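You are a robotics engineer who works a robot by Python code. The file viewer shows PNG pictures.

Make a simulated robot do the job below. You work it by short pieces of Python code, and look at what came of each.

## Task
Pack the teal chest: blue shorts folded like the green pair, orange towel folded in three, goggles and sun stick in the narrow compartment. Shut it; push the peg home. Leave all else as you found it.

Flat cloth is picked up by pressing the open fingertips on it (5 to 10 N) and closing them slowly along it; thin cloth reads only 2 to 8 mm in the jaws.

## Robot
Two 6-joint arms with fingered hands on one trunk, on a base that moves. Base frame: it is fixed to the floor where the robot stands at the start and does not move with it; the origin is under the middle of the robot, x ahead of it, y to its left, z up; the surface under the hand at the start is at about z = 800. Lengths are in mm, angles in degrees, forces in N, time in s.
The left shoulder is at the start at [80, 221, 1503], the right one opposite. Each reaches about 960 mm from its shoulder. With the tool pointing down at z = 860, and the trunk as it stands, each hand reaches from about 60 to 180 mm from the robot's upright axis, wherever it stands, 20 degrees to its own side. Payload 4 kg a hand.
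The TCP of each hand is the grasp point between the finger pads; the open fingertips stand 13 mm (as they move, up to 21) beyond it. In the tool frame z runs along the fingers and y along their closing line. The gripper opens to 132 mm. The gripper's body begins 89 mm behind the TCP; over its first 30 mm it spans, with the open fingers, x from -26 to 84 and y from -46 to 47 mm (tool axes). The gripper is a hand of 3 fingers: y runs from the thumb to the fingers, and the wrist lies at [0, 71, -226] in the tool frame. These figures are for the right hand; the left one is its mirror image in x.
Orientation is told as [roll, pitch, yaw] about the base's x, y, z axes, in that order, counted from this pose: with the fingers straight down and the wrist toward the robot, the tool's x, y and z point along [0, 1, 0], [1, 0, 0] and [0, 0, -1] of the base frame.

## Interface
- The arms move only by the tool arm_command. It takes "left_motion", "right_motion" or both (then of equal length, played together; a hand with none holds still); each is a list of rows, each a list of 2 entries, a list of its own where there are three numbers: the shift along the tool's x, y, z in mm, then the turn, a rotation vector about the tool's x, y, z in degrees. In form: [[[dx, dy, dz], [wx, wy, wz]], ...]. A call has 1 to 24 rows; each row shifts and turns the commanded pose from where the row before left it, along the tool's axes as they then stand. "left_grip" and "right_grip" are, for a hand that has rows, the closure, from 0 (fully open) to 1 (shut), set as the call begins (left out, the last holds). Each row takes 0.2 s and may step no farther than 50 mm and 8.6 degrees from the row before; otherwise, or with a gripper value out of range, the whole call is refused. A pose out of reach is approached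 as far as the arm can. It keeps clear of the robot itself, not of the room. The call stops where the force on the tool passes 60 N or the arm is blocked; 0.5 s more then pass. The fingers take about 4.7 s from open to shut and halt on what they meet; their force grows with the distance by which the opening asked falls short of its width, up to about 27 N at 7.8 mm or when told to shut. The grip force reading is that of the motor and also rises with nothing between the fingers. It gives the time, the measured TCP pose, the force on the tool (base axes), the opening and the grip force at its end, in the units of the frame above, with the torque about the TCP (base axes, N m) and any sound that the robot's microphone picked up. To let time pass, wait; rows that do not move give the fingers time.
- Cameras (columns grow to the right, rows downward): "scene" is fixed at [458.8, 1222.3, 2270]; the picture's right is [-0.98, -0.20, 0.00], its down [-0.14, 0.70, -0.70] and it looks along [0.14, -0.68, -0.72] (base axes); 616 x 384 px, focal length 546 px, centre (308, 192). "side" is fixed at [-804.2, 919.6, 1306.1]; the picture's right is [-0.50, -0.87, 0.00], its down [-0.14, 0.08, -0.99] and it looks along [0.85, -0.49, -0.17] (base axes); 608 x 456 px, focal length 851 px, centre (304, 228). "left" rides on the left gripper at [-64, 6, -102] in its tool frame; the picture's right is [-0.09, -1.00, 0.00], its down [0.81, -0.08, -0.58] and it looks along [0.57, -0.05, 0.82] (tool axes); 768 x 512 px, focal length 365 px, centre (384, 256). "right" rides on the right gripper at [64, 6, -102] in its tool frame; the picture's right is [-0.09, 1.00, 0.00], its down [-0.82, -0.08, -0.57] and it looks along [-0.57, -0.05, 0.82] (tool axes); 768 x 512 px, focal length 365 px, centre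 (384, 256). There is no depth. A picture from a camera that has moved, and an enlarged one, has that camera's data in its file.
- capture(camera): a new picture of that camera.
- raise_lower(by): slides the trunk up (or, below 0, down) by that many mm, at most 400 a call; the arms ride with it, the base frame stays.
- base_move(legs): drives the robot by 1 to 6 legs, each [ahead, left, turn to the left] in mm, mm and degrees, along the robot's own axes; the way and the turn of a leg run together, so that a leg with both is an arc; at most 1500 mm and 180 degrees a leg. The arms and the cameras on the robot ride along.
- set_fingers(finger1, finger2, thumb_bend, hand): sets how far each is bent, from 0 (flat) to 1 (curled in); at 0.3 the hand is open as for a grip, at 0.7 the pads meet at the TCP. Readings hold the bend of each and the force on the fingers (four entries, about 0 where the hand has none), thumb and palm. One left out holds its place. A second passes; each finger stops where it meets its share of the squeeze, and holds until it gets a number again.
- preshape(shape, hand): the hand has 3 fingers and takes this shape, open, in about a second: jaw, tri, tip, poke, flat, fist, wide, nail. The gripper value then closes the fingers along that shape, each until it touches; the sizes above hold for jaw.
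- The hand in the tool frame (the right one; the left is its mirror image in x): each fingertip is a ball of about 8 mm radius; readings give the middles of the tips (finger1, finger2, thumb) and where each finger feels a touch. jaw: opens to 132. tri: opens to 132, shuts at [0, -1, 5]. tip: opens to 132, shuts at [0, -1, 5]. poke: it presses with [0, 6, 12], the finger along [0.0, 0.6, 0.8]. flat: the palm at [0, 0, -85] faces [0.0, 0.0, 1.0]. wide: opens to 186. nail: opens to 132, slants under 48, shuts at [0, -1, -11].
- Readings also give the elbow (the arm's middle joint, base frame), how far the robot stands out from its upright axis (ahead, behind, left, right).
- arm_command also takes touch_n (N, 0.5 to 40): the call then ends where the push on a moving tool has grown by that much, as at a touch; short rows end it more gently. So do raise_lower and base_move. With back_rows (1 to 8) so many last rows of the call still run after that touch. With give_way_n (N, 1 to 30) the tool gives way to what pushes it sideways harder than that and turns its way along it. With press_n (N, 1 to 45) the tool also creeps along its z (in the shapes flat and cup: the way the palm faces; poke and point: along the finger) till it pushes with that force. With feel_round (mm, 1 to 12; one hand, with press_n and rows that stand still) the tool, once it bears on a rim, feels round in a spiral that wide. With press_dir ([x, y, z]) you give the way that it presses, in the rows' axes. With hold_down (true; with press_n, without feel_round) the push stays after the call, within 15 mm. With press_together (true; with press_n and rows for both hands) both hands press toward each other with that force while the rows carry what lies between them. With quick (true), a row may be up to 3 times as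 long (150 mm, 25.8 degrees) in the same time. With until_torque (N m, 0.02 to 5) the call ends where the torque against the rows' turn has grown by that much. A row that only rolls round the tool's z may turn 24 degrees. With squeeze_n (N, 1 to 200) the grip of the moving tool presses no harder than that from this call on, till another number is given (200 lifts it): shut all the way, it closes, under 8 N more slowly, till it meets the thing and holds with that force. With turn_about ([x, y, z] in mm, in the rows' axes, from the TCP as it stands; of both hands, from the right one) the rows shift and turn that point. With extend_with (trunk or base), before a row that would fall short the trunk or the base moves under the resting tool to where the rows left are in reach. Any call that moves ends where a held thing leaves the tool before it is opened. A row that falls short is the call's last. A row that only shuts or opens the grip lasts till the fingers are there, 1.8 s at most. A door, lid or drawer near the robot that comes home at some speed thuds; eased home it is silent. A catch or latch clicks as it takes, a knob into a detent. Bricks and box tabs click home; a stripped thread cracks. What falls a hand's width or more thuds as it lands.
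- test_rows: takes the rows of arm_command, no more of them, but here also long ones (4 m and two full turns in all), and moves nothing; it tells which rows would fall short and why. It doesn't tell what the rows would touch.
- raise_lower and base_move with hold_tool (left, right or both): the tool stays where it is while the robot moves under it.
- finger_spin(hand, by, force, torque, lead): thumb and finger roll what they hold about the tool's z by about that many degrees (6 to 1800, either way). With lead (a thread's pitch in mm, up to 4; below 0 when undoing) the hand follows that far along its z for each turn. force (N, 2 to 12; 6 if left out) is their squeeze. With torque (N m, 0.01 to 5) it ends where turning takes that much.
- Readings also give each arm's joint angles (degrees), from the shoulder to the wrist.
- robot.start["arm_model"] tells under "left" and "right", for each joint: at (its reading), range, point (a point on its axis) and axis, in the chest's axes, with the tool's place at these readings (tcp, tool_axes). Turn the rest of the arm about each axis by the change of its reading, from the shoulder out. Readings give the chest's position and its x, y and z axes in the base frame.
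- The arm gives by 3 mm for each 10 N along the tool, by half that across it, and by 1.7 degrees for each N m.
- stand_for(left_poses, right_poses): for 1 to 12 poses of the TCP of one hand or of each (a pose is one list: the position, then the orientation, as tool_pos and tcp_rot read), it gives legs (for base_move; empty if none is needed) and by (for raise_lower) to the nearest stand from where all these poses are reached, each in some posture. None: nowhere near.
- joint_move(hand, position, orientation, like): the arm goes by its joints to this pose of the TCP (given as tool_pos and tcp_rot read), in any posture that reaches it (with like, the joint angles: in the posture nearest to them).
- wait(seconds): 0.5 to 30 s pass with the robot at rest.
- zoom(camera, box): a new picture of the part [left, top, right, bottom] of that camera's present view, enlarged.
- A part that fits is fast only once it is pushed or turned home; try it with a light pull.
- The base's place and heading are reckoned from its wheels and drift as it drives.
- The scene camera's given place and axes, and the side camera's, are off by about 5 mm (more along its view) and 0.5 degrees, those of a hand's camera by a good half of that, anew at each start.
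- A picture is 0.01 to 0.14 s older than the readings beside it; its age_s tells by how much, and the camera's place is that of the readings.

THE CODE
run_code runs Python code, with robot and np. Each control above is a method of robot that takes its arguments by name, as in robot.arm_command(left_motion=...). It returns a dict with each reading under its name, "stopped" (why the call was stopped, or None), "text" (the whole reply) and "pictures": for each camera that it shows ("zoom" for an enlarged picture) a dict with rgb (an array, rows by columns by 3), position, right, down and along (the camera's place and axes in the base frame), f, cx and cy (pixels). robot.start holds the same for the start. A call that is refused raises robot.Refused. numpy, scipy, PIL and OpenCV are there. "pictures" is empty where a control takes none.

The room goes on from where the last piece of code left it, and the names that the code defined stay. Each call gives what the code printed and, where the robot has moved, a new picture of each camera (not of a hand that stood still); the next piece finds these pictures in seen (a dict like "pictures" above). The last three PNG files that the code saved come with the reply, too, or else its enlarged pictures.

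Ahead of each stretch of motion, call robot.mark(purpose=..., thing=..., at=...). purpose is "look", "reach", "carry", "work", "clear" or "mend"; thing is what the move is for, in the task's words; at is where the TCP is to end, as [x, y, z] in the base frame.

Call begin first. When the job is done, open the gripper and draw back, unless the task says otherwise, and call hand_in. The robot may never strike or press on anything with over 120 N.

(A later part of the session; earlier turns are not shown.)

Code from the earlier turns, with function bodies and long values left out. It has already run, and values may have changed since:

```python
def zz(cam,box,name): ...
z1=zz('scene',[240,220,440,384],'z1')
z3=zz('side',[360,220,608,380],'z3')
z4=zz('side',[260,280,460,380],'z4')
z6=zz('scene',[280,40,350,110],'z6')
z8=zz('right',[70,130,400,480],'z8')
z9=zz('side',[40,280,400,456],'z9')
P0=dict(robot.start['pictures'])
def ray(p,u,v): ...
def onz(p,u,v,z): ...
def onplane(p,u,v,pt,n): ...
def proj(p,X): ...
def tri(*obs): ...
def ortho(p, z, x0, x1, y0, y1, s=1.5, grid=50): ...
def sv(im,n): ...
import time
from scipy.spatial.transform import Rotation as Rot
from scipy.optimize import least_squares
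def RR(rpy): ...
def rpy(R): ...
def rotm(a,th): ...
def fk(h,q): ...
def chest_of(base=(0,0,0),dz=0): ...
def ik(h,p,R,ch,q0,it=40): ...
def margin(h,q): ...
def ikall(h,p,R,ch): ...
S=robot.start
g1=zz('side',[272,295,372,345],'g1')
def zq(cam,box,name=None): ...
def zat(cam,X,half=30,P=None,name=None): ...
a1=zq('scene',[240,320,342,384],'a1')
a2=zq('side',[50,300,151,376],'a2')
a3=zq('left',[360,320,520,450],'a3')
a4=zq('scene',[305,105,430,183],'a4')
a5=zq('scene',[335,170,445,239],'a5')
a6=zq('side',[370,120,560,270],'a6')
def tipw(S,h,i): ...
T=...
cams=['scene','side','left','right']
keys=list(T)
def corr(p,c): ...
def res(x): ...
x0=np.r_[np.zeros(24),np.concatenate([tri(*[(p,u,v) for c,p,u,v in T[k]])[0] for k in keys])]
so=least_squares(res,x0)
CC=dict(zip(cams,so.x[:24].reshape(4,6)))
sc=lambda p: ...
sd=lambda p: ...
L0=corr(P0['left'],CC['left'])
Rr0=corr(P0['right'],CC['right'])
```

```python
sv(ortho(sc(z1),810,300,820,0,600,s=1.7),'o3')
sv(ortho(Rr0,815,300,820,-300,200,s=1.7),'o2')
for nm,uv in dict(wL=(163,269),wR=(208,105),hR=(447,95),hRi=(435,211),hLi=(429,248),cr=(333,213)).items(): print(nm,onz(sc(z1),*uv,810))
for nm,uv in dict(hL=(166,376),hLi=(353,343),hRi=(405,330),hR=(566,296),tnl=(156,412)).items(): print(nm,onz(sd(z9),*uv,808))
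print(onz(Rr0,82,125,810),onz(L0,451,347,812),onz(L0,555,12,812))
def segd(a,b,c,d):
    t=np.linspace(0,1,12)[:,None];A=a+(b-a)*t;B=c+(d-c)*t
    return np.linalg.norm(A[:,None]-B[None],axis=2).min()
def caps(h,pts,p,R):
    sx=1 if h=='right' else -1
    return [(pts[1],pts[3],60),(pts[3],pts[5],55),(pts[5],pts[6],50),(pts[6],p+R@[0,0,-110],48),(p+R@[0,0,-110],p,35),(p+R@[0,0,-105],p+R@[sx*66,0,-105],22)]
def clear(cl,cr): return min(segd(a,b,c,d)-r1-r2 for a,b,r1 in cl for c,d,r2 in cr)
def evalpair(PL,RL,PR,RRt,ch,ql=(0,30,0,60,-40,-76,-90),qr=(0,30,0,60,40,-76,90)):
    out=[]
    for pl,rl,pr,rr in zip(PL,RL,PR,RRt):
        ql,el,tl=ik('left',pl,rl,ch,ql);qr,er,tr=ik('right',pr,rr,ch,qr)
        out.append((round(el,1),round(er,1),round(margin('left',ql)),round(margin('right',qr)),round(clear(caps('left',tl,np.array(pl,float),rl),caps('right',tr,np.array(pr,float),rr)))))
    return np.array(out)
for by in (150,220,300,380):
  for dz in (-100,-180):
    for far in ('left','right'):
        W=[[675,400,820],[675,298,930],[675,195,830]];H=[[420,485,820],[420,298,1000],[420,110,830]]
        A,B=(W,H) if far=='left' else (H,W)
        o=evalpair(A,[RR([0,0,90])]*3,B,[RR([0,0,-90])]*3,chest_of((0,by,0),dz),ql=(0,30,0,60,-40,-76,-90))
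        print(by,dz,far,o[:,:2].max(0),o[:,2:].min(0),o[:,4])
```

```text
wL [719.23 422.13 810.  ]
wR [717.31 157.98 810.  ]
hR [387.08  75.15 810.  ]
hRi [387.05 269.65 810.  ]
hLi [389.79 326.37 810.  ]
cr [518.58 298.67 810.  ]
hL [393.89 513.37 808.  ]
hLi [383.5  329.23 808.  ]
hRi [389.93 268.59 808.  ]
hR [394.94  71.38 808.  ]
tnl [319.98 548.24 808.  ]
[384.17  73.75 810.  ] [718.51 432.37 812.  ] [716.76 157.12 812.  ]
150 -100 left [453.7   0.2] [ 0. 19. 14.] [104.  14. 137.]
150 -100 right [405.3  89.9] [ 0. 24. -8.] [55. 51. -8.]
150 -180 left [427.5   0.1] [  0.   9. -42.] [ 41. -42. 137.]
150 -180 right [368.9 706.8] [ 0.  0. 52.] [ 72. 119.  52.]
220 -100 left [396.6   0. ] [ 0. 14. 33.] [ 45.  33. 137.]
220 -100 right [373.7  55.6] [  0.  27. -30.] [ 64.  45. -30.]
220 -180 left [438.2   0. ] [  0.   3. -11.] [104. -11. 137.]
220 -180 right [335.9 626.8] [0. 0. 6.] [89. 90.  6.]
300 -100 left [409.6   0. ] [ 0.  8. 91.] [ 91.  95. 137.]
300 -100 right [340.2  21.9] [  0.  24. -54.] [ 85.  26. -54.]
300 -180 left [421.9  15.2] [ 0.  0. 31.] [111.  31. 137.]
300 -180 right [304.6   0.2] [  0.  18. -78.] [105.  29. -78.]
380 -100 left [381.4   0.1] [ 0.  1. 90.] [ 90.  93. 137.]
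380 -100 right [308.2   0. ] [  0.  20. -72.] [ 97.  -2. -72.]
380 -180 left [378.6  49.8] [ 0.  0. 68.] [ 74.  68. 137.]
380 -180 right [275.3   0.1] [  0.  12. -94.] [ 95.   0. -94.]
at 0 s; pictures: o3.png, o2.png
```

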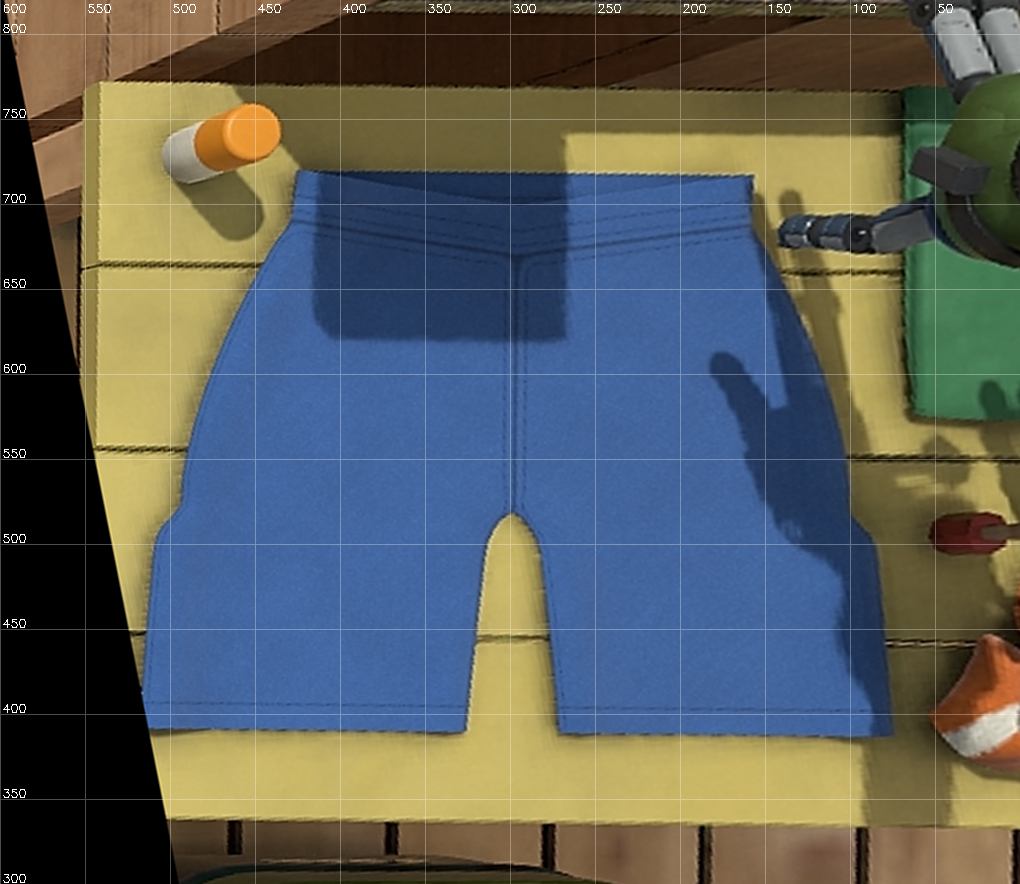

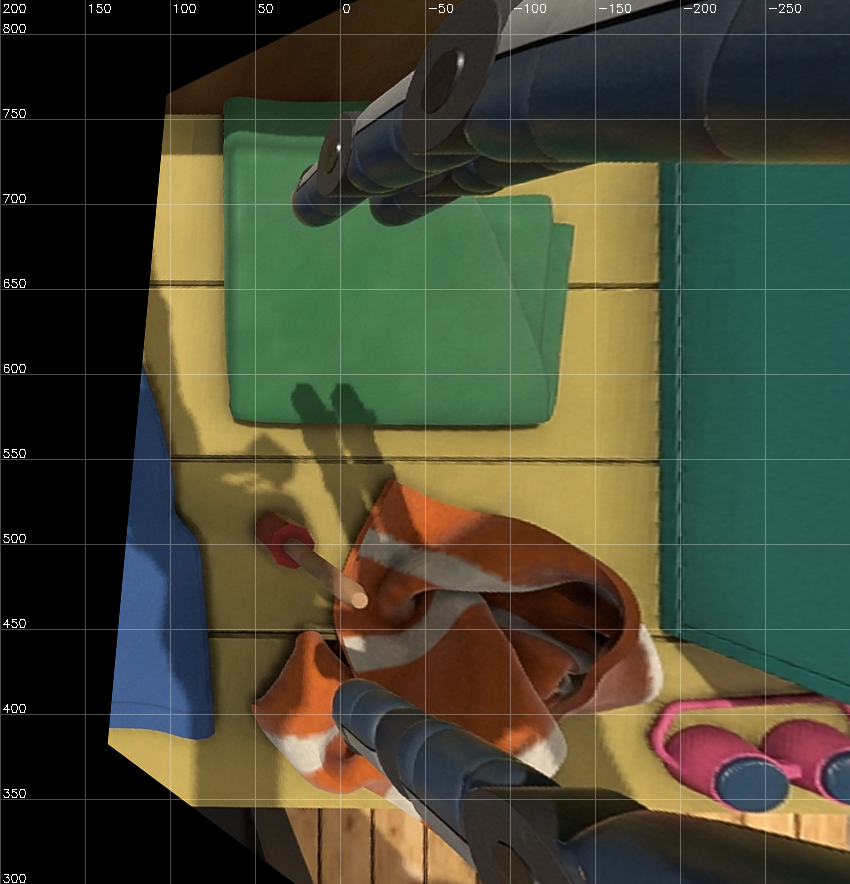

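```python
Q90=(0,30,0,60,40,-76,90)
for by in (100,150,220,300,380):
  for dz in (-60,-100,-150):
    for far in ('left','right'):
        W=[[685,400,820],[685,298,930],[685,195,830]];H=[[425,485,820],[425,298,1000],[425,110,830]]
        A,B=(W,H) if far=='left' else (H,W)
        o=evalpair(A,[RR([0,0,90])]*3,B,[RR([0,0,-90])]*3,chest_of((0,by,0),dz),ql=Q90)
        print(by,dz,far,o[:,:2].max(0),o[:,2:].min(0),o[:,4])
b1=zq('scene',[380,260,616,384],'b1')
```

```text
100 -60 left [21.7 42. ] [ 17.  28. -33.] [  3. -33. 142.]
100 -60 right [ 25.8 142.6] [ 0. 23. 67.] [138. 100.  67.]
100 -100 left [  0.1 588.5] [ 14.   0. -60.] [-10. -60.  78.]
100 -100 right [ 52.3 123.8] [ 0.  0. 81.] [138. 107.  81.]
100 -150 left [0.1 0. ] [  9.  17. -66.] [-66. -51. 112.]
100 -150 right [84.5 90. ] [ 0. 11. 55.] [136. 100.  55.]
150 -60 left [10.6  0.1] [ 12.  25. -15.] [ 21. -15. 142.]
150 -60 right [  0.  115.9] [ 0. 11. 55.] [138. 104.  55.]
150 -100 left [0.1 0.2] [ 17.  19. -26.] [-22. -26. 142.]
150 -100 right [26.1 96.8] [ 0.  8. 66.] [138.  95.  66.]
150 -150 left [0.  0.1] [ 12.  13. -70.] [-70. -30. 131.]
150 -150 right [59.7 70. ] [ 0. 32. 28.] [138.  83.  28.]
220 -60 left [520.9   0.2] [ 0. 19. 53.] [ 53. 135. 142.]
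220 -60 right [  0.  102.6] [ 7.  0. 77.] [138.  77. 111.]
220 -100 left [0.1 0. ] [ 20.  14. -22.] [-22.   2. 142.]
220 -100 right [ 0.  62.2] [ 1. 24. 22.] [140.  66.  22.]
220 -150 left [0. 0.] [ 16.   7. -57.] [-57.  -2. 142.]
220 -150 right [26.5 41.8] [ 0. 30. -3.] [140.  58.  -3.]
300 -60 left [44.7  0. ] [ 0. 13. 42.] [ 42.  46. 141.]
300 -60 right [ 0.  50.4] [14. 19. 32.] [140.  44.  32.]
300 -100 left [21.  0.] [ 8.  8. -1.] [ -1.  36. 142.]
300 -100 right [ 0.  29.5] [  8.  23. -10.] [142.  35. -10.]
300 -150 left [0. 0.] [ 16.   1. -27.] [-27.  30. 142.]
300 -150 right [0.  1.4] [  1.  13. -34.] [142.  28. -34.]
380 -60 left [77.6  0. ] [23.  6. 45.] [ 45.  79. 137.]
380 -60 right [ 0.  26.9] [20. 20. 12.] [142.  12.  19.]
380 -100 left [56.9  0.1] [ 0.  1. 32.] [ 32.  67. 140.]
380 -100 right [0.  1.1] [ 14.  12. -32.] [142.   1. -32.]
380 -150 left [32.1 28.3] [5. 0. 4.] [  4.  59. 142.]
380 -150 right [0.  0.2] [  8.  16. -63.] [142.  -3. -63.]
at 0 s; pictures: b1.png
```

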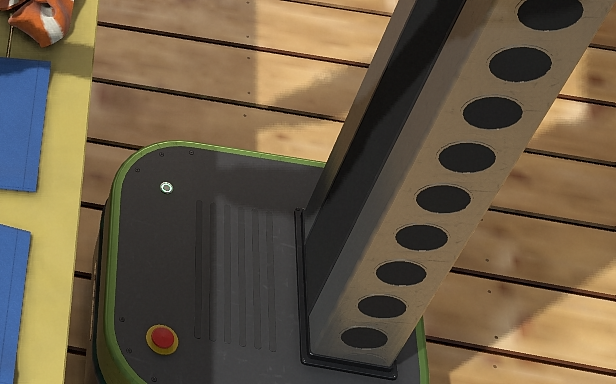

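```python
b2=zq('side',[100,340,560,456],'b2')
sd0=sd(P0['side']);sc0=sc(P0['scene'])
for uv in ((128,445),(140,445),(163,445),(481,390),(492,390),(505,390)): print(uv,onplane(sd0,*uv,[355,0,0],[1,0,0]))
for z in (200,250,300): print(z,[onz(sc(b1),*uv,z).round(0) for uv in ((108,195),(93,320),(165,141),(320,163),(120,160))])
print(S['stands out'])
def track(h,P,Rs,ch,q0):
    q=q0;out=[]
    for p,R in zip(P,Rs):
        q,e,pts=ik(h,p,R,ch,q,it=60);out.append((q,e,pts))
    return out
def score(far,bx,by,hd,dz,yl,yr,verbose=False):
    W=np.array([[692,398,820],[692,350,905],[692,297,930],[692,245,905],[692,190,830]],float);H=np.array([[420,485,820],[420,400,950],[420,298,990],[420,195,950],[420,110,830]],float)
    A,B=(W,H) if far=='left' else (H,W)
    ch=chest_of((bx,by,hd),dz)
    RL=[RR([0,0,y]) for y in np.linspace(*yl,5)];RRs=[RR([0,0,y]) for y in np.linspace(*yr,5)]
    o=evalpair(A,RL,B,RRs,ch,ql=Q90,qr=Q90)
    if verbose: print(o)
    return o[:,:2].max(),o[:,2:4].min(),o[:,4].min()
rs=[]
for far,hds in (('left',(0,-15,-30)),('right',(0,15,30))):
  for hd in hds:
    for bx in (0,60):
      for by in ((250,330,420,500) if far=='left' else (80,160,240,320)):
        for dz in (-30,-80,-130):
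            e,m,c=score(far,bx,by,hd,dz,(90,90),(-90,-90))
            if e<1 and m>5 and c>20: rs.append((c,m,far,bx,by,hd,dz))
for r in sorted(rs,reverse=True)[:40]:print(r)
```

```text
(128, 445) [355.   544.24 770.79]
(140, 445) [355.   525.84 766.64]
(163, 445) [355.   489.78 758.52]
(481, 390) [ 355.   -145.79  725.85]
(492, 390) [ 355.   -173.66  720.58]
(505, 390) [ 355.   -207.27  714.23]
200 [array([ 240., -144.,  200.]), array([250.,  88., 200.]), array([ 149., -271.,  200.]), array([-111., -277.,  200.]), array([ 223., -217.,  200.])]
250 [array([ 245., -111.,  250.]), array([256., 115., 250.]), array([ 156., -235.,  250.]), array([ -97., -241.,  250.]), array([ 229., -183.,  250.])]
300 [array([250., -78., 300.]), array([261., 143., 300.]), array([ 164., -199.,  300.]), array([ -83., -205.,  300.]), array([ 235., -148.,  300.])]
[810.0, 290.0, 290.0, 320.0]
at 0 s; pictures: b2.png
```

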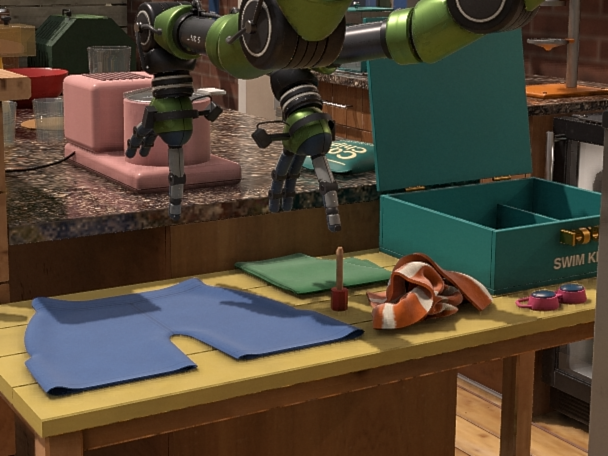

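```python
def segd(a,b,c,d):
    u=b-a;v=d-c;w=a-c;A=u@u;B=u@v;C=v@v;D=u@w;E=v@w;den=A*C-B*B
    s=np.clip((B*E-C*D)/den,0,1) if den>1e-6 else 0.
    t=np.clip((B*s+E)/C,0,1);s=np.clip((B*t-D)/A,0,1)
    return np.linalg.norm(w+s*u-t*v)
def reachslack(h,pts): return 721-np.linalg.norm(pts[5]-pts[1])
def sc2(far,x,verbose=False):
    bx,by,hd,dz=x[:4];yl=x[4:6];yr=x[6:8]
    W=np.array([[692,398,820],[692,297,930],[692,190,830]],float);H=np.array([[420,485,820],[420,298,990],[420,110,830]],float)
    A,B=(W,H) if far=='left' else (H,W)
    RL=[RR([0,0,y]) for y in np.linspace(*yl,3)];RRs=[RR([0,0,y]) for y in np.linspace(*yr,3)]
    o=evalpair(A,RL,B,RRs,chest_of((bx,by,hd),dz),ql=Q90,qr=Q90)
    if verbose: print(o)
    return min(o[:,4].min(),6*o[:,2:4].min())-5*o[:,:2].max()
rng=np.random.default_rng(0)
t0=time.time()
for far,hdr in (('left',(0,0)),('right',(0,0)),('left',(-30,0)),('right',(0,30))):
    lo=np.array([-20,50,hdr[0],-200,65,65,-115,-115]);hi=np.array([30,500,hdr[1],0,115,115,-65,-65])
    best=None
    x=np.array([20,330 if far=='left' else 260,np.mean(hdr),-90,90,90,-90,-90.]);best=sc2(far,x)
    for i in range(220):
        y=np.clip(x+rng.normal(size=8)*(hi-lo)*(.15 if i<120 else .06)*(rng.random(8)<.5),lo,hi);s=sc2(far,y)
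        if s>best:best,x=s,y
    print(far,best,x.round(0),time.time()-t0);sc2(far,x,True)
```

```text
left 48.5 [  30.  319.    0.  -89.   65.  110. -108.  -92.] 6.593499422073364
[[  0.1   0.   21.   19.   49. ]
 [  0.    0.   28.   15.   50. ]
 [  0.1   0.   15.   12.  152. ]]
right 34.5 [  28.  326.    0.  -55.   83.   82. -115.  -73.] 12.373300790786743
[[  0.    0.1  18.   14.  151. ]
 [  0.    0.1  15.   31.   35. ]
 [  0.    0.   49.   18.   42. ]]
left 71.0 [  19.  386.  -25.    0.   65.  114. -106.  -84.] 16.447906970977783
[[  0.    0.2  28.   48.   75. ]
 [  0.    0.   36.   19.   72. ]
 [  0.1   0.   16.   18.  149. ]]
right 45.0 [   4.  139.   27.  -63.  107.  114. -115.  -65.] 21.440176248550415
[[  0.    0.2  21.   12.  165. ]
 [  0.    0.   15.   34.   86. ]
 [  0.    0.   39.   25.   46. ]]
at 0 s; pictures: none, as the robot has not moved
```

```python
c1=zq('scene',[200,240,330,384],'c1')
c2=zq('side',[0,130,200,330],'c2')
c3=zq('left',[200,330,620,512],'c3')
for z in (0,200,400): print(z,[onz(L0,*uv,z).round(0) for uv in ((440,412),(515,478),(375,422),(300,450),(440,500))])
```

```text
0 [array([ 788., 1745.,    0.]), array([ 372., 1932.,    0.]), array([1111., 2126.,    0.]), array([1692., 3048.,    0.]), array([ 634., 2527.,    0.])]
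200 [array([ 769., 1447.,  200.]), array([ 431., 1599.,  200.]), array([1031., 1758.,  200.]), array([1503., 2506.,  200.]), array([ 643., 2083.,  200.])]
400 [array([ 749., 1150.,  400.]), array([ 489., 1267.,  400.]), array([ 951., 1389.,  400.]), array([1314., 1965.,  400.]), array([ 653., 1639.,  400.])]
at 0 s; pictures: c1.png, c2.png, c3.png
```

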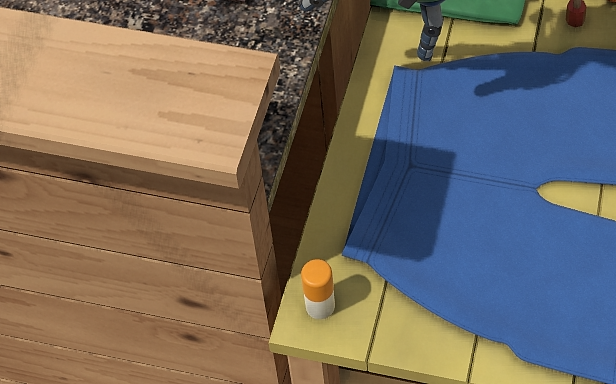

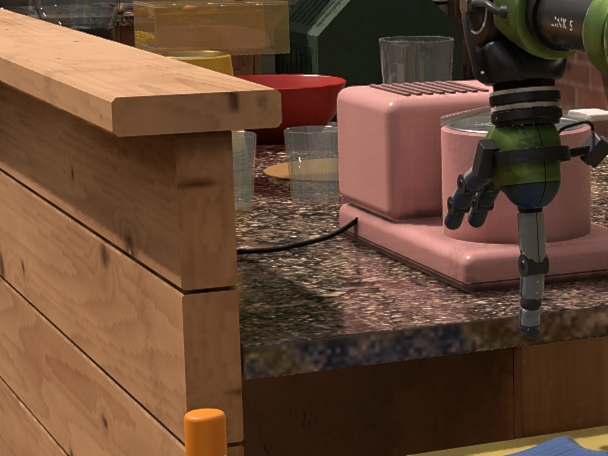

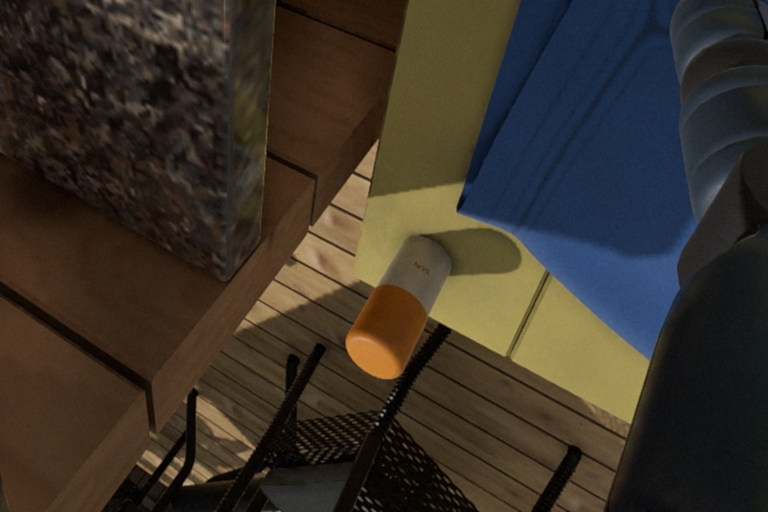

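```python
print('cap -y',tri((sc(c1),279,58),(sd(c2),280,92)))
print('cap +y',tri((sc(c1),237,175),(sd(c2),114,98)))
print('wall',tri((sc(c1),250,212),(sd(c2),183,292)),tri((sc(c1),263,178),(sd(c2),238,287)))
from scipy.spatial.transform import Slerp
from scipy.interpolate import PchipInterpolator
ST=dict(robot.start)
def upd(r):
    global ST
    if 'left_tool_pos' in r or 'right_tool_pos' in r: ST={**ST,**r}
    return r
def pose(h): return np.array(ST[h+'_tool_pos'],float),RR(ST[h+'_tcp_rot'])
def chest(): return np.array(ST['chest position'],float),np.array(ST['chest axes'],float).T
def show(r=None,hs=('left','right')):
    r=r or ST
    print('t',r.get('time'),'stopped:',r.get('stopped'),'base',r.get('robot x, y, heading'),'chestz',r.get('chest position',[0,0,0])[2], {k:r[k] for k in r if 'sound' in k or 'hear' in k})
    for h in hs:
        print(' ',h,r[h+'_tool_pos'],r[h+'_tcp_rot'],'F',r[h+'_ft_force'],'w',r[h+'_gripper_width'],'gf',r[h+'_finger_force'],'ff',r[h+'_finger forces'],'q',np.round(r[h+'_joint angles']).astype(int).tolist())
def asR(o): 
    o=np.array(o,float); return o if o.shape==(3,3) else RR(o)
def dense(start,wps,N=400,smooth=True):
    # wps: list of (pos, rot); param by waypoint index
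    Ps=np.array([start[0]]+[np.array(w[0],float) for w in wps]);Rs=[start[1]]+[asR(w[1]) for w in wps]
    return Ps,Rs
def plan(paths,step=40,dang=7.5,n=None,smooth=True,ease=True,starts=None):
    # paths: {hand:[(pos,rot),...]} all the same number of waypoints
    D={h:dense((starts or {}).get(h) or pose(h),w) for h,w in paths.items()}
    K=len(next(iter(paths.values())))
    seg=np.zeros(K)
    for h,(Ps,Rs) in D.items():
        for k in range(K):
            seg[k]=max(seg[k],np.linalg.norm(Ps[k+1]-Ps[k])/step,np.degrees(Rot.from_matrix(Rs[k+1]@Rs[k].T).magnitude())/dang,1e-3)
    s=np.r_[0,np.cumsum(seg)]
    n0=n or max(1,int(np.ceil(s[-1])))
    while True:
        u=np.arange(n0+1)/n0
        if ease and n0>=4: u=.7*u+.3*(u*u*(3-2*u))
        t=np.clip(u*s[-1],0,s[-1]);out={};ok=True
        for h,(Ps,Rs) in D.items():
            P=PchipInterpolator(s,Ps)(t) if (smooth and K>1) else np.array([np.interp(t,s,Ps[:,i]) for i in range(3)]).T
            Rm=Slerp(s,Rot.from_matrix(Rs))(t).as_matrix()
            out[h]=(P,Rm)
            if np.linalg.norm(np.diff(P,axis=0),axis=1).max()>49 or max(np.degrees(Rot.from_matrix(Rm[i].T@Rm[i+1]).magnitude()) for i in range(n0))>8.5: ok=False
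        if ok: return out
        n0+=1
def torows(P,Rm):
    return [[(Rm[i].T@(P[i+1]-P[i])).round(3).tolist(),np.degrees(Rot.from_matrix(Rm[i].T@Rm[i+1]).as_rotvec()).round(4).tolist()] for i in range(len(P)-1)]
def check(pl,ch=None,q0=None,verbose=True):
    ch=ch or chest();n=len(next(iter(pl.values()))[0]);q={h:np.array((q0 or {}).get(h,ST[h+'_joint angles']),float) for h in('left','right')};o=[]
    for i in range(n):
        cp={};row=[]
        for h in('left','right'):
            p,R=(pl[h][0][i],pl[h][1][i]) if h in pl else pose(h)
            qq,e,pts=ik(h,p,R,ch,q[h]);row+=[e,margin(h,qq),np.abs(qq-q[h]).max()];q[h]=qq;cp[h]=caps(h,pts,p,R)
        o.append(row+[clear(cp['left'],cp['right'])])
    o=np.array(o)
    if verbose: print('rows',n-1,'L err %.0f marg %.0f dq %.0f | R err %.0f marg %.0f dq %.0f | clear %.0f at %d'%(o[:,0].max(),o[1:,1].min(),o[:,2].max(),o[:,3].max(),o[1:,4].min(),o[:,5].max(),o[:,6].min(),o[:,6].argmin()),'qend',{h:q[h].round().astype(int).tolist() for h in q})
    return o,q
def test(pl):
    r=robot.test_rows(**{h+'_motion':torows(*pl[h])[:24] for h in pl});print(r['text'][:700]);return r
def run(pl,grip=None,tail=0,quiet=False,**kw):
    rows={h:torows(*pl[h])+[[[0,0,0],[0,0,0]]]*tail for h in pl};n=len(next(iter(rows.values())));nc=int(np.ceil(n/24));cuts=np.linspace(0,n,nc+1).round().astype(int)
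    for a,b in zip(cuts[:-1],cuts[1:]):
        args={h+'_motion':rows[h][a:b] for h in rows}
        if grip and a==0: args.update({h+'_grip':float(g) for h,g in grip.items()})
        r=upd(robot.arm_command(**args,**kw))
        if r['stopped']:break
    if not quiet: show(r,tuple(pl))
    return r
def still(hs,n,grip=None,**kw):
    args={h+'_motion':[[[0,0,0],[0,0,0]]]*n for h in hs}
    if grip: args.update({h+'_grip':float(g) for h,g in grip.items()})
    r=upd(robot.arm_command(**args,**kw));show(r,hs);return r
G=lambda w:float(np.clip(1-w/132,0,1))
pl=plan({'left':[([690,190,985],[0,-14,35]),([662,79,975],[0,0,70])],'right':[([470,70,975],[0,0,-52]),([388,166,975],[0,0,-100])]})
o,q=check(pl);print(o.round(0));test(pl)
```

```text
cap -y (array([ 772. ,  402.2, 1133.9]), [3.2, 3.2])
cap +y (array([ 774. ,  539.2, 1136.2]), [3.2, 3.2])
wall (array([794.9, 482.4, 969.1]), [0.1, 0.1]) (array([793. , 437.7, 967.9]), [2.1, 2.1])
rows 14 L err 0 marg 3 dq 7 | R err 20 marg 0 dq 10 | clear -17 at 14 qend {'left': [-7, 40, 0, 50, 39, -98, 80], 'right': [-47, 9, 0, 98, 21, -73, 147]}
[[  0.  11.   2.   0.   1.   4.  62.]
 [  0.  10.   4.  11.   0.  10.  67.]
 [  0.   8.   5.  19.   0.   9.  71.]
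 [  0.   6.   5.  20.   0.   9.  75.]
 [  0.   5.   6.  14.   0.   9.  78.]
 [  0.   4.   6.   1.   0.   9.  80.]
 [  0.   3.   7.   0.   3.   9.  78.]
 [  0.   3.   7.   0.   7.   8.  76.]
 [  0.   3.   7.   0.  12.   8.  73.]
 [  0.   5.   7.   0.  18.   8.  64.]
 [  0.   6.   7.   0.  24.   8.  50.]
 [  0.   9.   6.   0.  30.   8.  33.]
 [  0.  11.   6.   0.  35.   8.  16.]
 [  0.  14.   5.   0.  33.   8.  -2.]
 [  0.  17.   4.   0.  25.   8. -17.]]
right hand would fall short: row 1, 2, 3, 4, 5, 6, 7, 8 (row 1: joint 5 at its end (1 is at the shoulder); short by 12.0 mm and 5.0 degrees; another posture of the arm reaches the last pose; with extend_with the robot looks for a place from which the rows are in reach)
left fingertips at the last pose, as now bent (base frame): [[697.0, 144.0, 971.0], [674.0, 152.0, 971.0], [635.0, 8.0, 972.0]]
right fingertips at the last pose, as now bent (base frame): [[385.0, 90.0, 971.0], [361.0, 94.0, 971.0], [399.0, 239.0, 972.0]]
at 0 s; pictures: scene, side
```

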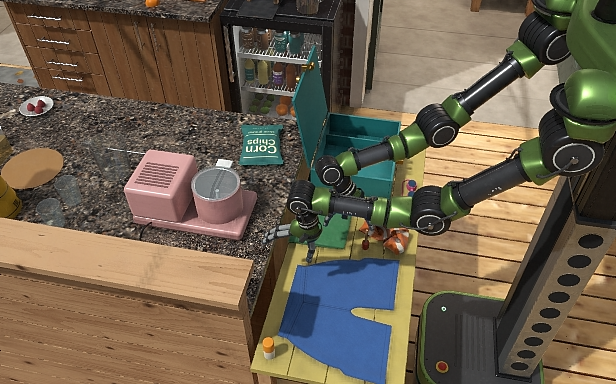

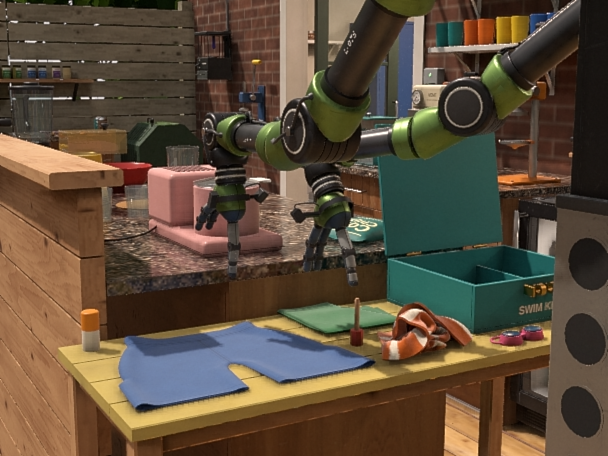

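```python
ENV={'cap':([772,402,1103],[2000,540,1137]),'wall':([793,432,0],[2000,485,1105]),'counter':([797,-560,870],[2000,432,913]),
'pink':([900,-60,912],[1300,330,1110]),
'chest':([446,-554,800],[744,-202,903]),'lid':([744,-554,900],[800,-202,1205]),'peg':([492,23,800],[520,51,896]),'sun':([711,469,800],[747,505,880])}
def envclear(cp,skip=()):
    best=(1e9,None)
    t=np.linspace(0,1,10)[:,None]
    for i,(a,b,r) in enumerate(cp):
        X=a+(b-a)*t
        for k,(lo,hi) in ENV.items():
            if k in skip: continue
            d=np.linalg.norm(np.maximum(np.maximum(np.array(lo)-X,X-np.array(hi)),0),axis=1).min()-r
            if d<best[0]:best=(round(d),k,i)
    return best
def sc3(x,verbose=False):
    bx,by,hd,dz=x[:4];yl=x[4:6];yr=x[6:8]
    W=np.array([[688,398,820],[688,345,900],[688,297,925],[688,245,900],[688,190,830]],float);H=np.array([[418,485,820],[418,400,950],[418,298,985],[418,195,950],[418,110,830]],float)
    RL=[RR([0,0,y]) for y in np.linspace(*yl,5)];RRs=[RR([0,0,y]) for y in np.linspace(*yr,5)]
    o=evalpair(H,RL,W,RRs,chest_of((bx,by,hd),dz),ql=Q90,qr=Q90)
    if verbose: print(o)
    return min(o[:,4].min(),5*o[:,2:4].min())-5*o[:,:2].max()
for hd in (0,10,20,30):
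    lo=np.array([-20,50,hd,-200,80,80,-110,-100]);hi=np.array([25,500,hd,0,100,100,-80,-72])
    x=np.array([20,330-7*hd,hd,-70,90,90,-100,-80.]);best=sc3(x)
    for i in range(200):
        y=np.clip(x+rng.normal(size=8)*(hi-lo)*(.12 if i<100 else .04)*(rng.random(8)<.5),lo,hi);s=sc3(y)
        if s>best:best,x=s,y
    print(best,x.round(0));sc3(x,True)
```

```text
-6.5 [  21.  272.    0. -106.   85.   97. -108.  -72.]
[[  0.1   0.1   7.   13.  150. ]
 [  0.    0.    1.   40.  119. ]
 [  0.    0.1   8.   28.   49. ]
 [  0.    0.1  22.   22.   -6. ]
 [  0.    0.   32.   24.    8. ]]
2.0 [  25.  253.   10.  -55.   88.   91. -103.  -75.]
[[  0.    0.2  15.   10.  151. ]
 [  0.    0.    8.   42.  130. ]
 [  0.    0.1  13.   30.   58. ]
 [  0.    0.1  26.   26.    3. ]
 [  0.    0.   47.   28.   16. ]]
14.5 [  9. 198.  20. -63.  92.  89. -98. -73.]
[[  0.1   0.1  14.   13.  153. ]
 [  0.    0.    5.   41.  141. ]
 [  0.    0.1   9.   29.   71. ]
 [  0.    0.   21.   25.   15. ]
 [  0.    0.   44.   27.   19. ]]
24.5 [ 12. 153.  30. -35.  93.  85. -99. -85.]
[[  0.    0.1  18.   14.  153. ]
 [  0.    0.    5.   46.  145. ]
 [  0.    0.1   8.   36.   81. ]
 [  0.    0.   19.   33.   25. ]
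 [  0.    0.   42.   36.   25. ]]
at 0 s; pictures: none, as the robot has not moved
```

```python
def RX(th,R): return rotm([1,0,0],np.radians(th))@R
def RY(th,R): return rotm([0,1,0],np.radians(th))@R
def foldpath(x):
    bx,by,hd,dz=x[:4];yl=x[4:6];yr=x[6:8];rl,rr=x[8:10]
    W=np.array([[690,390,822],[690,362,870],[690,305,890],[690,262,868],[690,238,832]],float);H=np.array([[416,476,822],[416,420,915],[416,315,955],[416,215,905],[416,150,835]],float)
    RL=[RX(r,RR([0,0,y])) for y,r in zip(np.linspace(*yl,5),np.linspace(0,rl,5))];RRs=[RX(r,RR([0,0,y])) for y,r in zip(np.linspace(*yr,5),np.linspace(0,rr,5))]
    return H,RL,W,RRs
def sc3(x,verbose=False):
    o=evalpair(*foldpath(x),chest_of(x[:3],x[3]),ql=Q90,qr=Q90)
    if verbose: print(o)
    return min(o[:,4].min(),5*o[:,2:4].min())-5*o[:,:2].max()
for hd in (0,10,20):
    lo=np.array([-20,50,hd,-200,85,80,-108,-100,0,0]);hi=np.array([25,500,hd,0,100,100,-80,-75,15,30])
    x=np.array([20,300-6*hd,hd,-80,90,90,-100,-80.,0,20]);best=sc3(x)
    for i in range(260):
        y=np.clip(x+rng.normal(size=10)*(hi-lo)*(.12 if i<130 else .04)*(rng.random(10)<.5),lo,hi);s=sc3(y)
        if s>best:best,x=s,y
    print(best,x.round(0));sc3(x,True)
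```

```text
41.5 [ 25. 302.   0. -97.  90.  89. -95. -83.   0.  29.]
[[  0.    0.1  15.   13.  155. ]
 [  0.    0.    9.   41.  147. ]
 [  0.    0.   14.   32.   83. ]
 [  0.    0.   28.   28.   42. ]
 [  0.    0.1  41.   12.   69. ]]
54.5 [ 21. 265.  10. -65.  92.  83. -92. -79.   0.  30.]
[[  0.    0.1  18.   14.  156. ]
 [  0.    0.   11.   43.  154. ]
 [  0.    0.   14.   33.   97. ]
 [  0.    0.   28.   29.   55. ]
 [  0.    0.   41.   20.   74. ]]
70.0 [ 21. 223.  20. -24.  96.  92. -99. -78.   0.  30.]
[[  0.2   0.   23.   16.  158. ]
 [  0.    0.   16.   48.  156. ]
 [  0.    0.   20.   39.  111. ]
 [  0.    0.   34.   33.   71. ]
 [  0.    0.2  49.   15.  102. ]]
at 0 s; pictures: none, as the robot has not moved
```

```python
pl=plan({'left':[([575,225,975],[0,-20,45]),([400,185,975],[0,0,90])],'right':[([615,45,955],RY(-14,RR([0,0,-42]))),([655,75,968],[0,0,-95])]})
o,q=check(pl);print(o.round(0));r=test(pl)
```

```text
rows 14 L err 23 marg 0 dq 9 | R err 0 marg 1 dq 7 | clear 6 at 5 qend {'left': [6, -8, 0, 117, 42, -108, 98], 'right': [-22, 40, 0, 48, 37, -72, 110]}
[[  0.  11.   2.   0.   1.   4.  62.]
 [  0.   8.   6.   0.   1.   5.  58.]
 [  0.   5.   7.   0.   2.   5.  38.]
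 [  0.   2.   8.   0.   4.   6.  20.]
 [  3.   0.   9.   0.   7.   6.   8.]
 [ 13.   0.   9.   0.  10.   6.   6.]
 [ 19.   0.   9.   0.  15.   6.  17.]
 [ 23.   0.   8.   0.  18.   6.  41.]
 [ 23.   0.   8.   0.  22.   7.  50.]
 [ 19.   0.   7.   0.  25.   7.  62.]
 [ 12.   0.   7.   0.  29.   6.  78.]
 [  2.   0.   6.   0.  33.   6.  95.]
 [  0.   2.   5.   0.  37.   6. 114.]
 [  0.   4.   5.   0.  40.   5. 132.]
 [  0.   7.   4.   0.  43.   5. 149.]]
left hand would fall short: row 5, 6, 7, 8, 9, 10, 11, 13 (row 5: joint 5 at its end (1 is at the shoulder); short by 27.0 mm and 8.0 degrees; another posture of the arm reaches the last pose; with extend_with the robot looks for a place from which the rows are in reach)
left fingertips at the last pose, as now bent (base frame): [[411.0, 258.0, 971.0], [387.0, 258.0, 971.0], [399.0, 109.0, 972.0]]
right fingertips at the last pose, as now bent (base frame): [[659.0, -1.0, 964.0], [635.0, 1.0, 964.0], [660.0, 149.0, 966.0]]
at 0 s; pictures: scene, side
```

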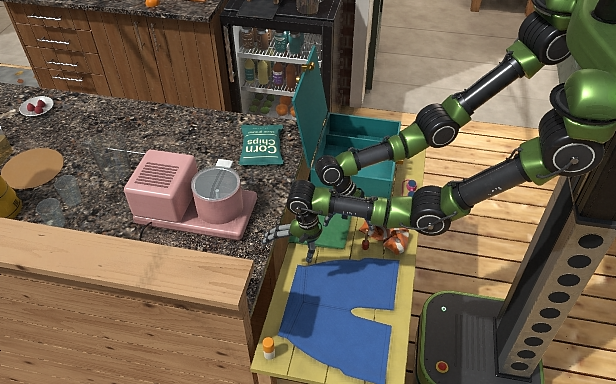

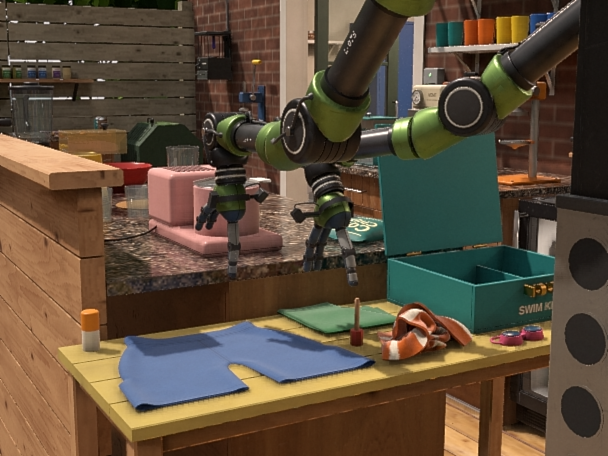

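```python
def opt_mid(paths_fn,x0,sig,it=150,seed=0,env=True,skip=(),**kw):
    rg=np.random.default_rng(seed)
    def f(x):
        pl=plan(paths_fn(x),**kw);o,q=check(pl,verbose=False)
        return min(o[1:,6].min(),60,8*min(o[2:,1].min(),o[2:,4].min()))-10*max(o[:,0].max(),o[:,3].max())-1.0*len(o)-.02*np.sum(((x-x0)/sig)**2)
    x0=np.array(x0,float);sig=np.array(sig,float);x=x0.copy();b=f(x)
    for i in range(it):
        y=x+rg.normal(size=len(x))*sig*(rg.random(len(x))<.5)*(1 if i<it/2 else .4);s=f(y)
        if s>b:b,x=s,y
    print('score',round(b,1),x.round(0));return x
fn=lambda x:{'left':[([x[0],x[1],970],RY(x[2],RR([0,0,x[3]]))),([402,185,972],[0,0,90])],'right':[([x[4],x[5],955],RY(x[6],RR([0,0,x[7]]))),([655,75,968],[0,0,-95])]}
x=opt_mid(fn,[590,240,-28,55,610,20,-16,-45],[25,20,5,8,15,20,5,8])
pl=plan(fn(x));o,q=check(pl);print(o.round(0))
```

```text
score 31.4 [716. 288. -35.  56. 657. 105. -31. -44.]
rows 17 L err 0 marg 7 dq 8 | R err 0 marg 4 dq 6 | clear 58 at 5 qend {'left': [6, -8, 0, 116, 42, -108, 98], 'right': [-22, 40, 0, 48, 37, -72, 110]}
[[  0.  11.   2.   0.   1.   4.  62.]
 [  0.  12.   3.   0.   4.   3.  71.]
 [  0.  12.   4.   0.   7.   4.  66.]
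 [  0.  13.   4.   0.  11.   4.  62.]
 [  0.  14.   4.   0.  15.   4.  59.]
 [  0.  15.   5.   0.  20.   5.  58.]
 [  0.  17.   5.   0.  25.   5.  60.]
 [  0.  19.   5.   0.  30.   5.  64.]
 [  0.  22.   6.   0.  35.   5.  65.]
 [  0.  21.   7.   0.  37.   6.  64.]
 [  0.  18.   7.   0.  37.   6.  64.]
 [  0.  15.   8.   0.  38.   6.  62.]
 [  0.  12.   8.   0.  39.   6.  60.]
 [  0.  10.   8.   0.  40.   5.  59.]
 [  0.   8.   7.   0.  41.   5.  67.]
 [  0.   7.   7.   0.  42.   5.  89.]
 [  0.   7.   6.   0.  42.   4. 117.]
 [  0.   7.   5.   0.  43.   4. 147.]]
at 0 s; pictures: none, as the robot has not moved
```

```python
pl=plan(fn([630,255,-30,56,625,60,-26,-44]));o,q=check(pl)
if o[:,[0,3]].max()<1 and o[:,6].min()>25:
    robot.mark(purpose='reach',thing='blue shorts',at=[416,476,820])
    r=run(pl,grip={'left':G(60),'right':G(60)})
    print(r['text'])
```

```text
rows 16 L err 0 marg 6 dq 8 | R err 0 marg 1 dq 7 | clear 59 at 6 qend {'left': [6, -8, 0, 116, 42, -108, 98], 'right': [-22, 40, 0, 48, 37, -72, 110]}
t 4.6 stopped: None base [-0.8, 0.1, 0.2] chestz 1502.4 {}
  left [400.5, 184.0, 972.1] [-0.1, 0.0, 90.0] F [1.8, 0.3, -0.8] w 59.6 gf 0.0 ff [0.1, 0.0, 0.0, 0.1, 0.0, 0.0] q [6, -8, 0, 117, 42, -108, 98]
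  right [652.9, 73.2, 969.4] [0.0, -0.2, -95.0] F [-0.1, 0.1, -0.2] w 59.8 gf 0.0 ff [0.1, 0.0, 0.1, 0.1, 0.0, 0.0] q [-22, 39, 0, 51, 37, -73, 111]
time: 4.6
left_tool_pos: [400.5, 184.0, 972.1]
left_tcp_rot: [-0.1, 0.0, 90.0]
left_ft_force: [1.8, 0.3, -0.8]
left_wrist_torque: [-0.1, 0.3, -0.02]
left_gripper_width: 59.6
left_finger_force: 0.0
left_shape: jaw
left_bend: [0.52, 0.52, 0.52]
left_finger forces: [0.1, 0.0, 0.0, 0.1, 0.0, 0.0]
left_fingertips: [[-12.4, 37.7, 5.5], [11.8, 37.9, 4.9], [-0.8, -38.7, 3.7]]
left_joint angles: [5.9, -8.4, 0.0, 117.0, 42.1, -107.7, 97.6]
left_elbow: [63.0, 219.0, 1126.0]
right_tool_pos: [652.9, 73.2, 969.4]
right_tcp_rot: [0.0, -0.2, -95.0]
right_ft_force: [-0.1, 0.1, -0.2]
right_wrist_torque: [-0.01, -0.01, 0.0]
right_gripper_width: 59.8
right_finger_force: 0.0
right_shape: jaw
right_bend: [0.52, 0.52, 0.51]
right_finger forces: [0.1, 0.0, 0.1, 0.1, 0.0, 0.0]
right_fingertips: [[12.0, 38.0, 5.3], [-11.9, 37.9, 4.8], [-0.3, -39.4, 4.4]]
right_joint angles: [-21.6, 38.8, 0.0, 51.3, 36.6, -73.3, 111.1]
right_elbow: [326.0, -123.0, 1234.0]
left joints allow a turn about the tool's z of: [10.0, -70.0]
right joints allow a turn about the tool's z of: [50.0, -30.0]
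trunk travel left (down, up): [-755.0, 85.0]
robot x, y, heading: [-0.8, 0.1, 0.2]
stands out: [740.0, 290.0, 310.0, 310.0]
chest position: [3.7, 1.0, 1502.4]
chest axes: [[1.0, 0.0, -0.0024], [0.0, 1.0, -0.0007], [0.0024, 0.0007, 1.0]]
at 5 s; pictures: scene, right, left, side
```

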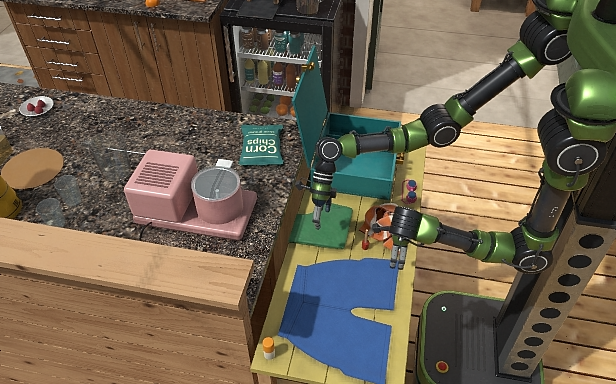

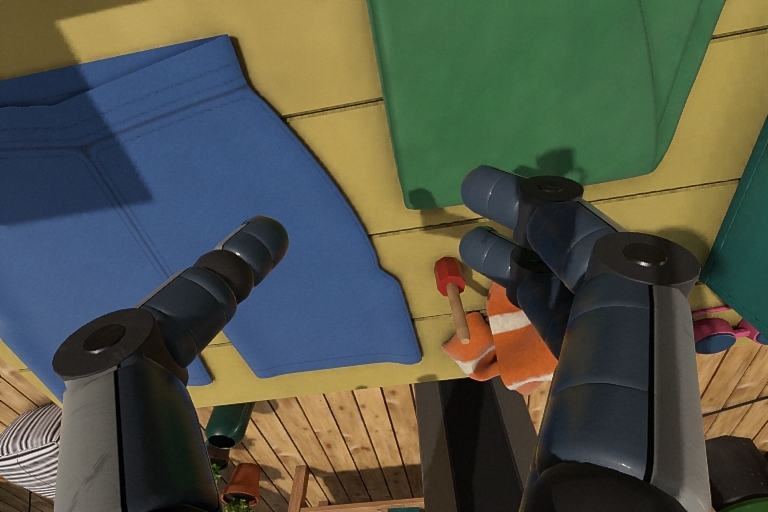

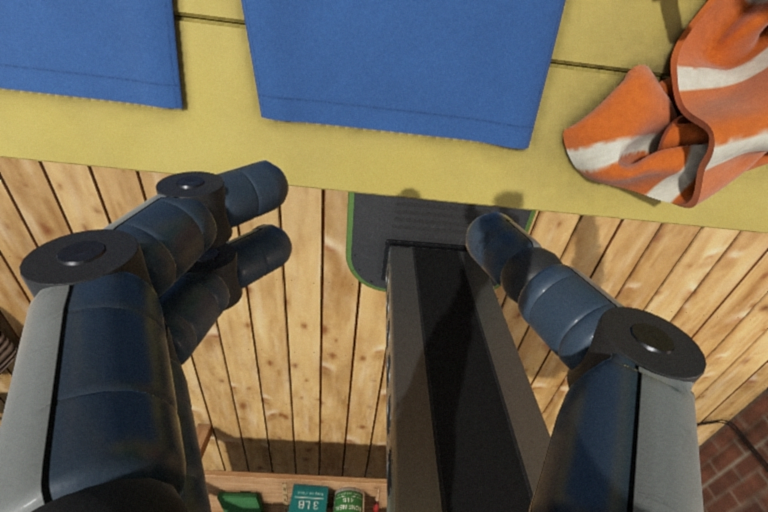

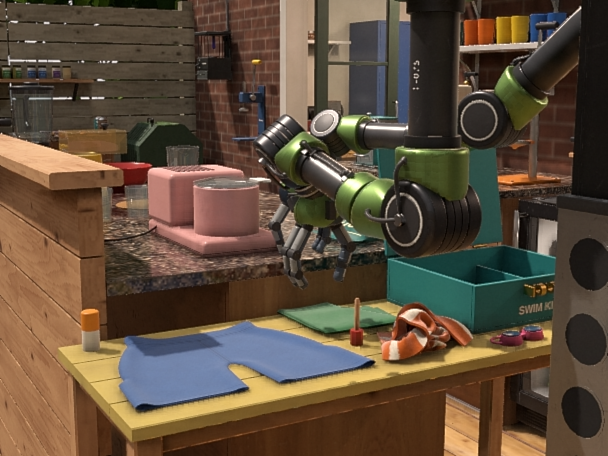

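```python
P1=dict(seen)
for z in (0,150,300): print(z,[onz(P1['right'],*uv,z).round(0) for uv in ((58,405),(10,430),(55,490),(230,440))],onz(P1['left'],10,330,z).round(0))
d1=zq('scene',[345,190,435,262],'d1')
d2=zq('scene',[300,100,440,210],'d2')
d3=zq('side',[370,290,490,375],'d3')
```

```text
0 [array([-626., 1954.,    0.]), array([-783., 2360.,    0.]), array([-1461.,  2613.,     0.]), array([-1096.,  1250.,     0.])] [-805. 1641.    0.]
150 [array([-438., 1688.,  150.]), array([-573., 2038.,  150.]), array([-1156.,  2255.,   150.]), array([-842., 1083.,  150.])] [-628. 1438.  150.]
300 [array([-250., 1423.,  300.]), array([-362., 1716.,  300.]), array([-851., 1898.,  300.]), array([-588.,  917.,  300.])] [-450. 1236.  300.]
at 5 s; pictures: d1.png, d2.png, d3.png
```

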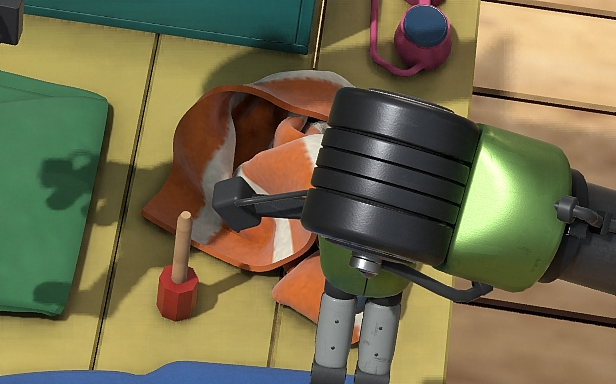

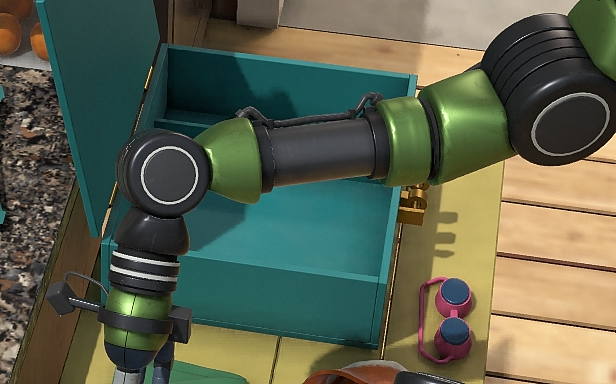

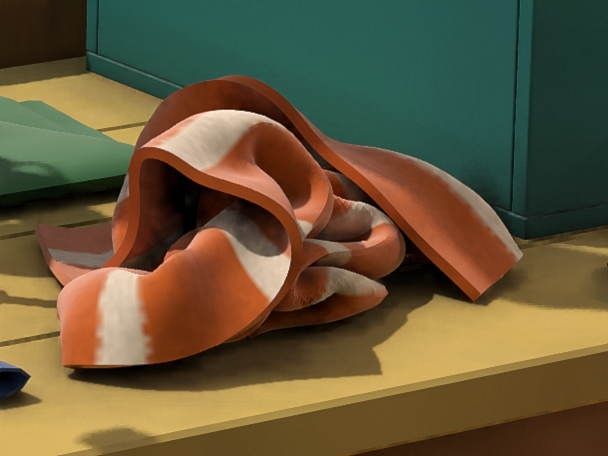

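```python
e1=zq('right',[370,240,550,400],'e1')
e2=zq('left',[470,40,720,210],'e2')
e3=zq('scene',[340,250,410,320],'e3')
S1=dict(ST)
```

```text
at 5 s; pictures: e1.png, e2.png, e3.png
```

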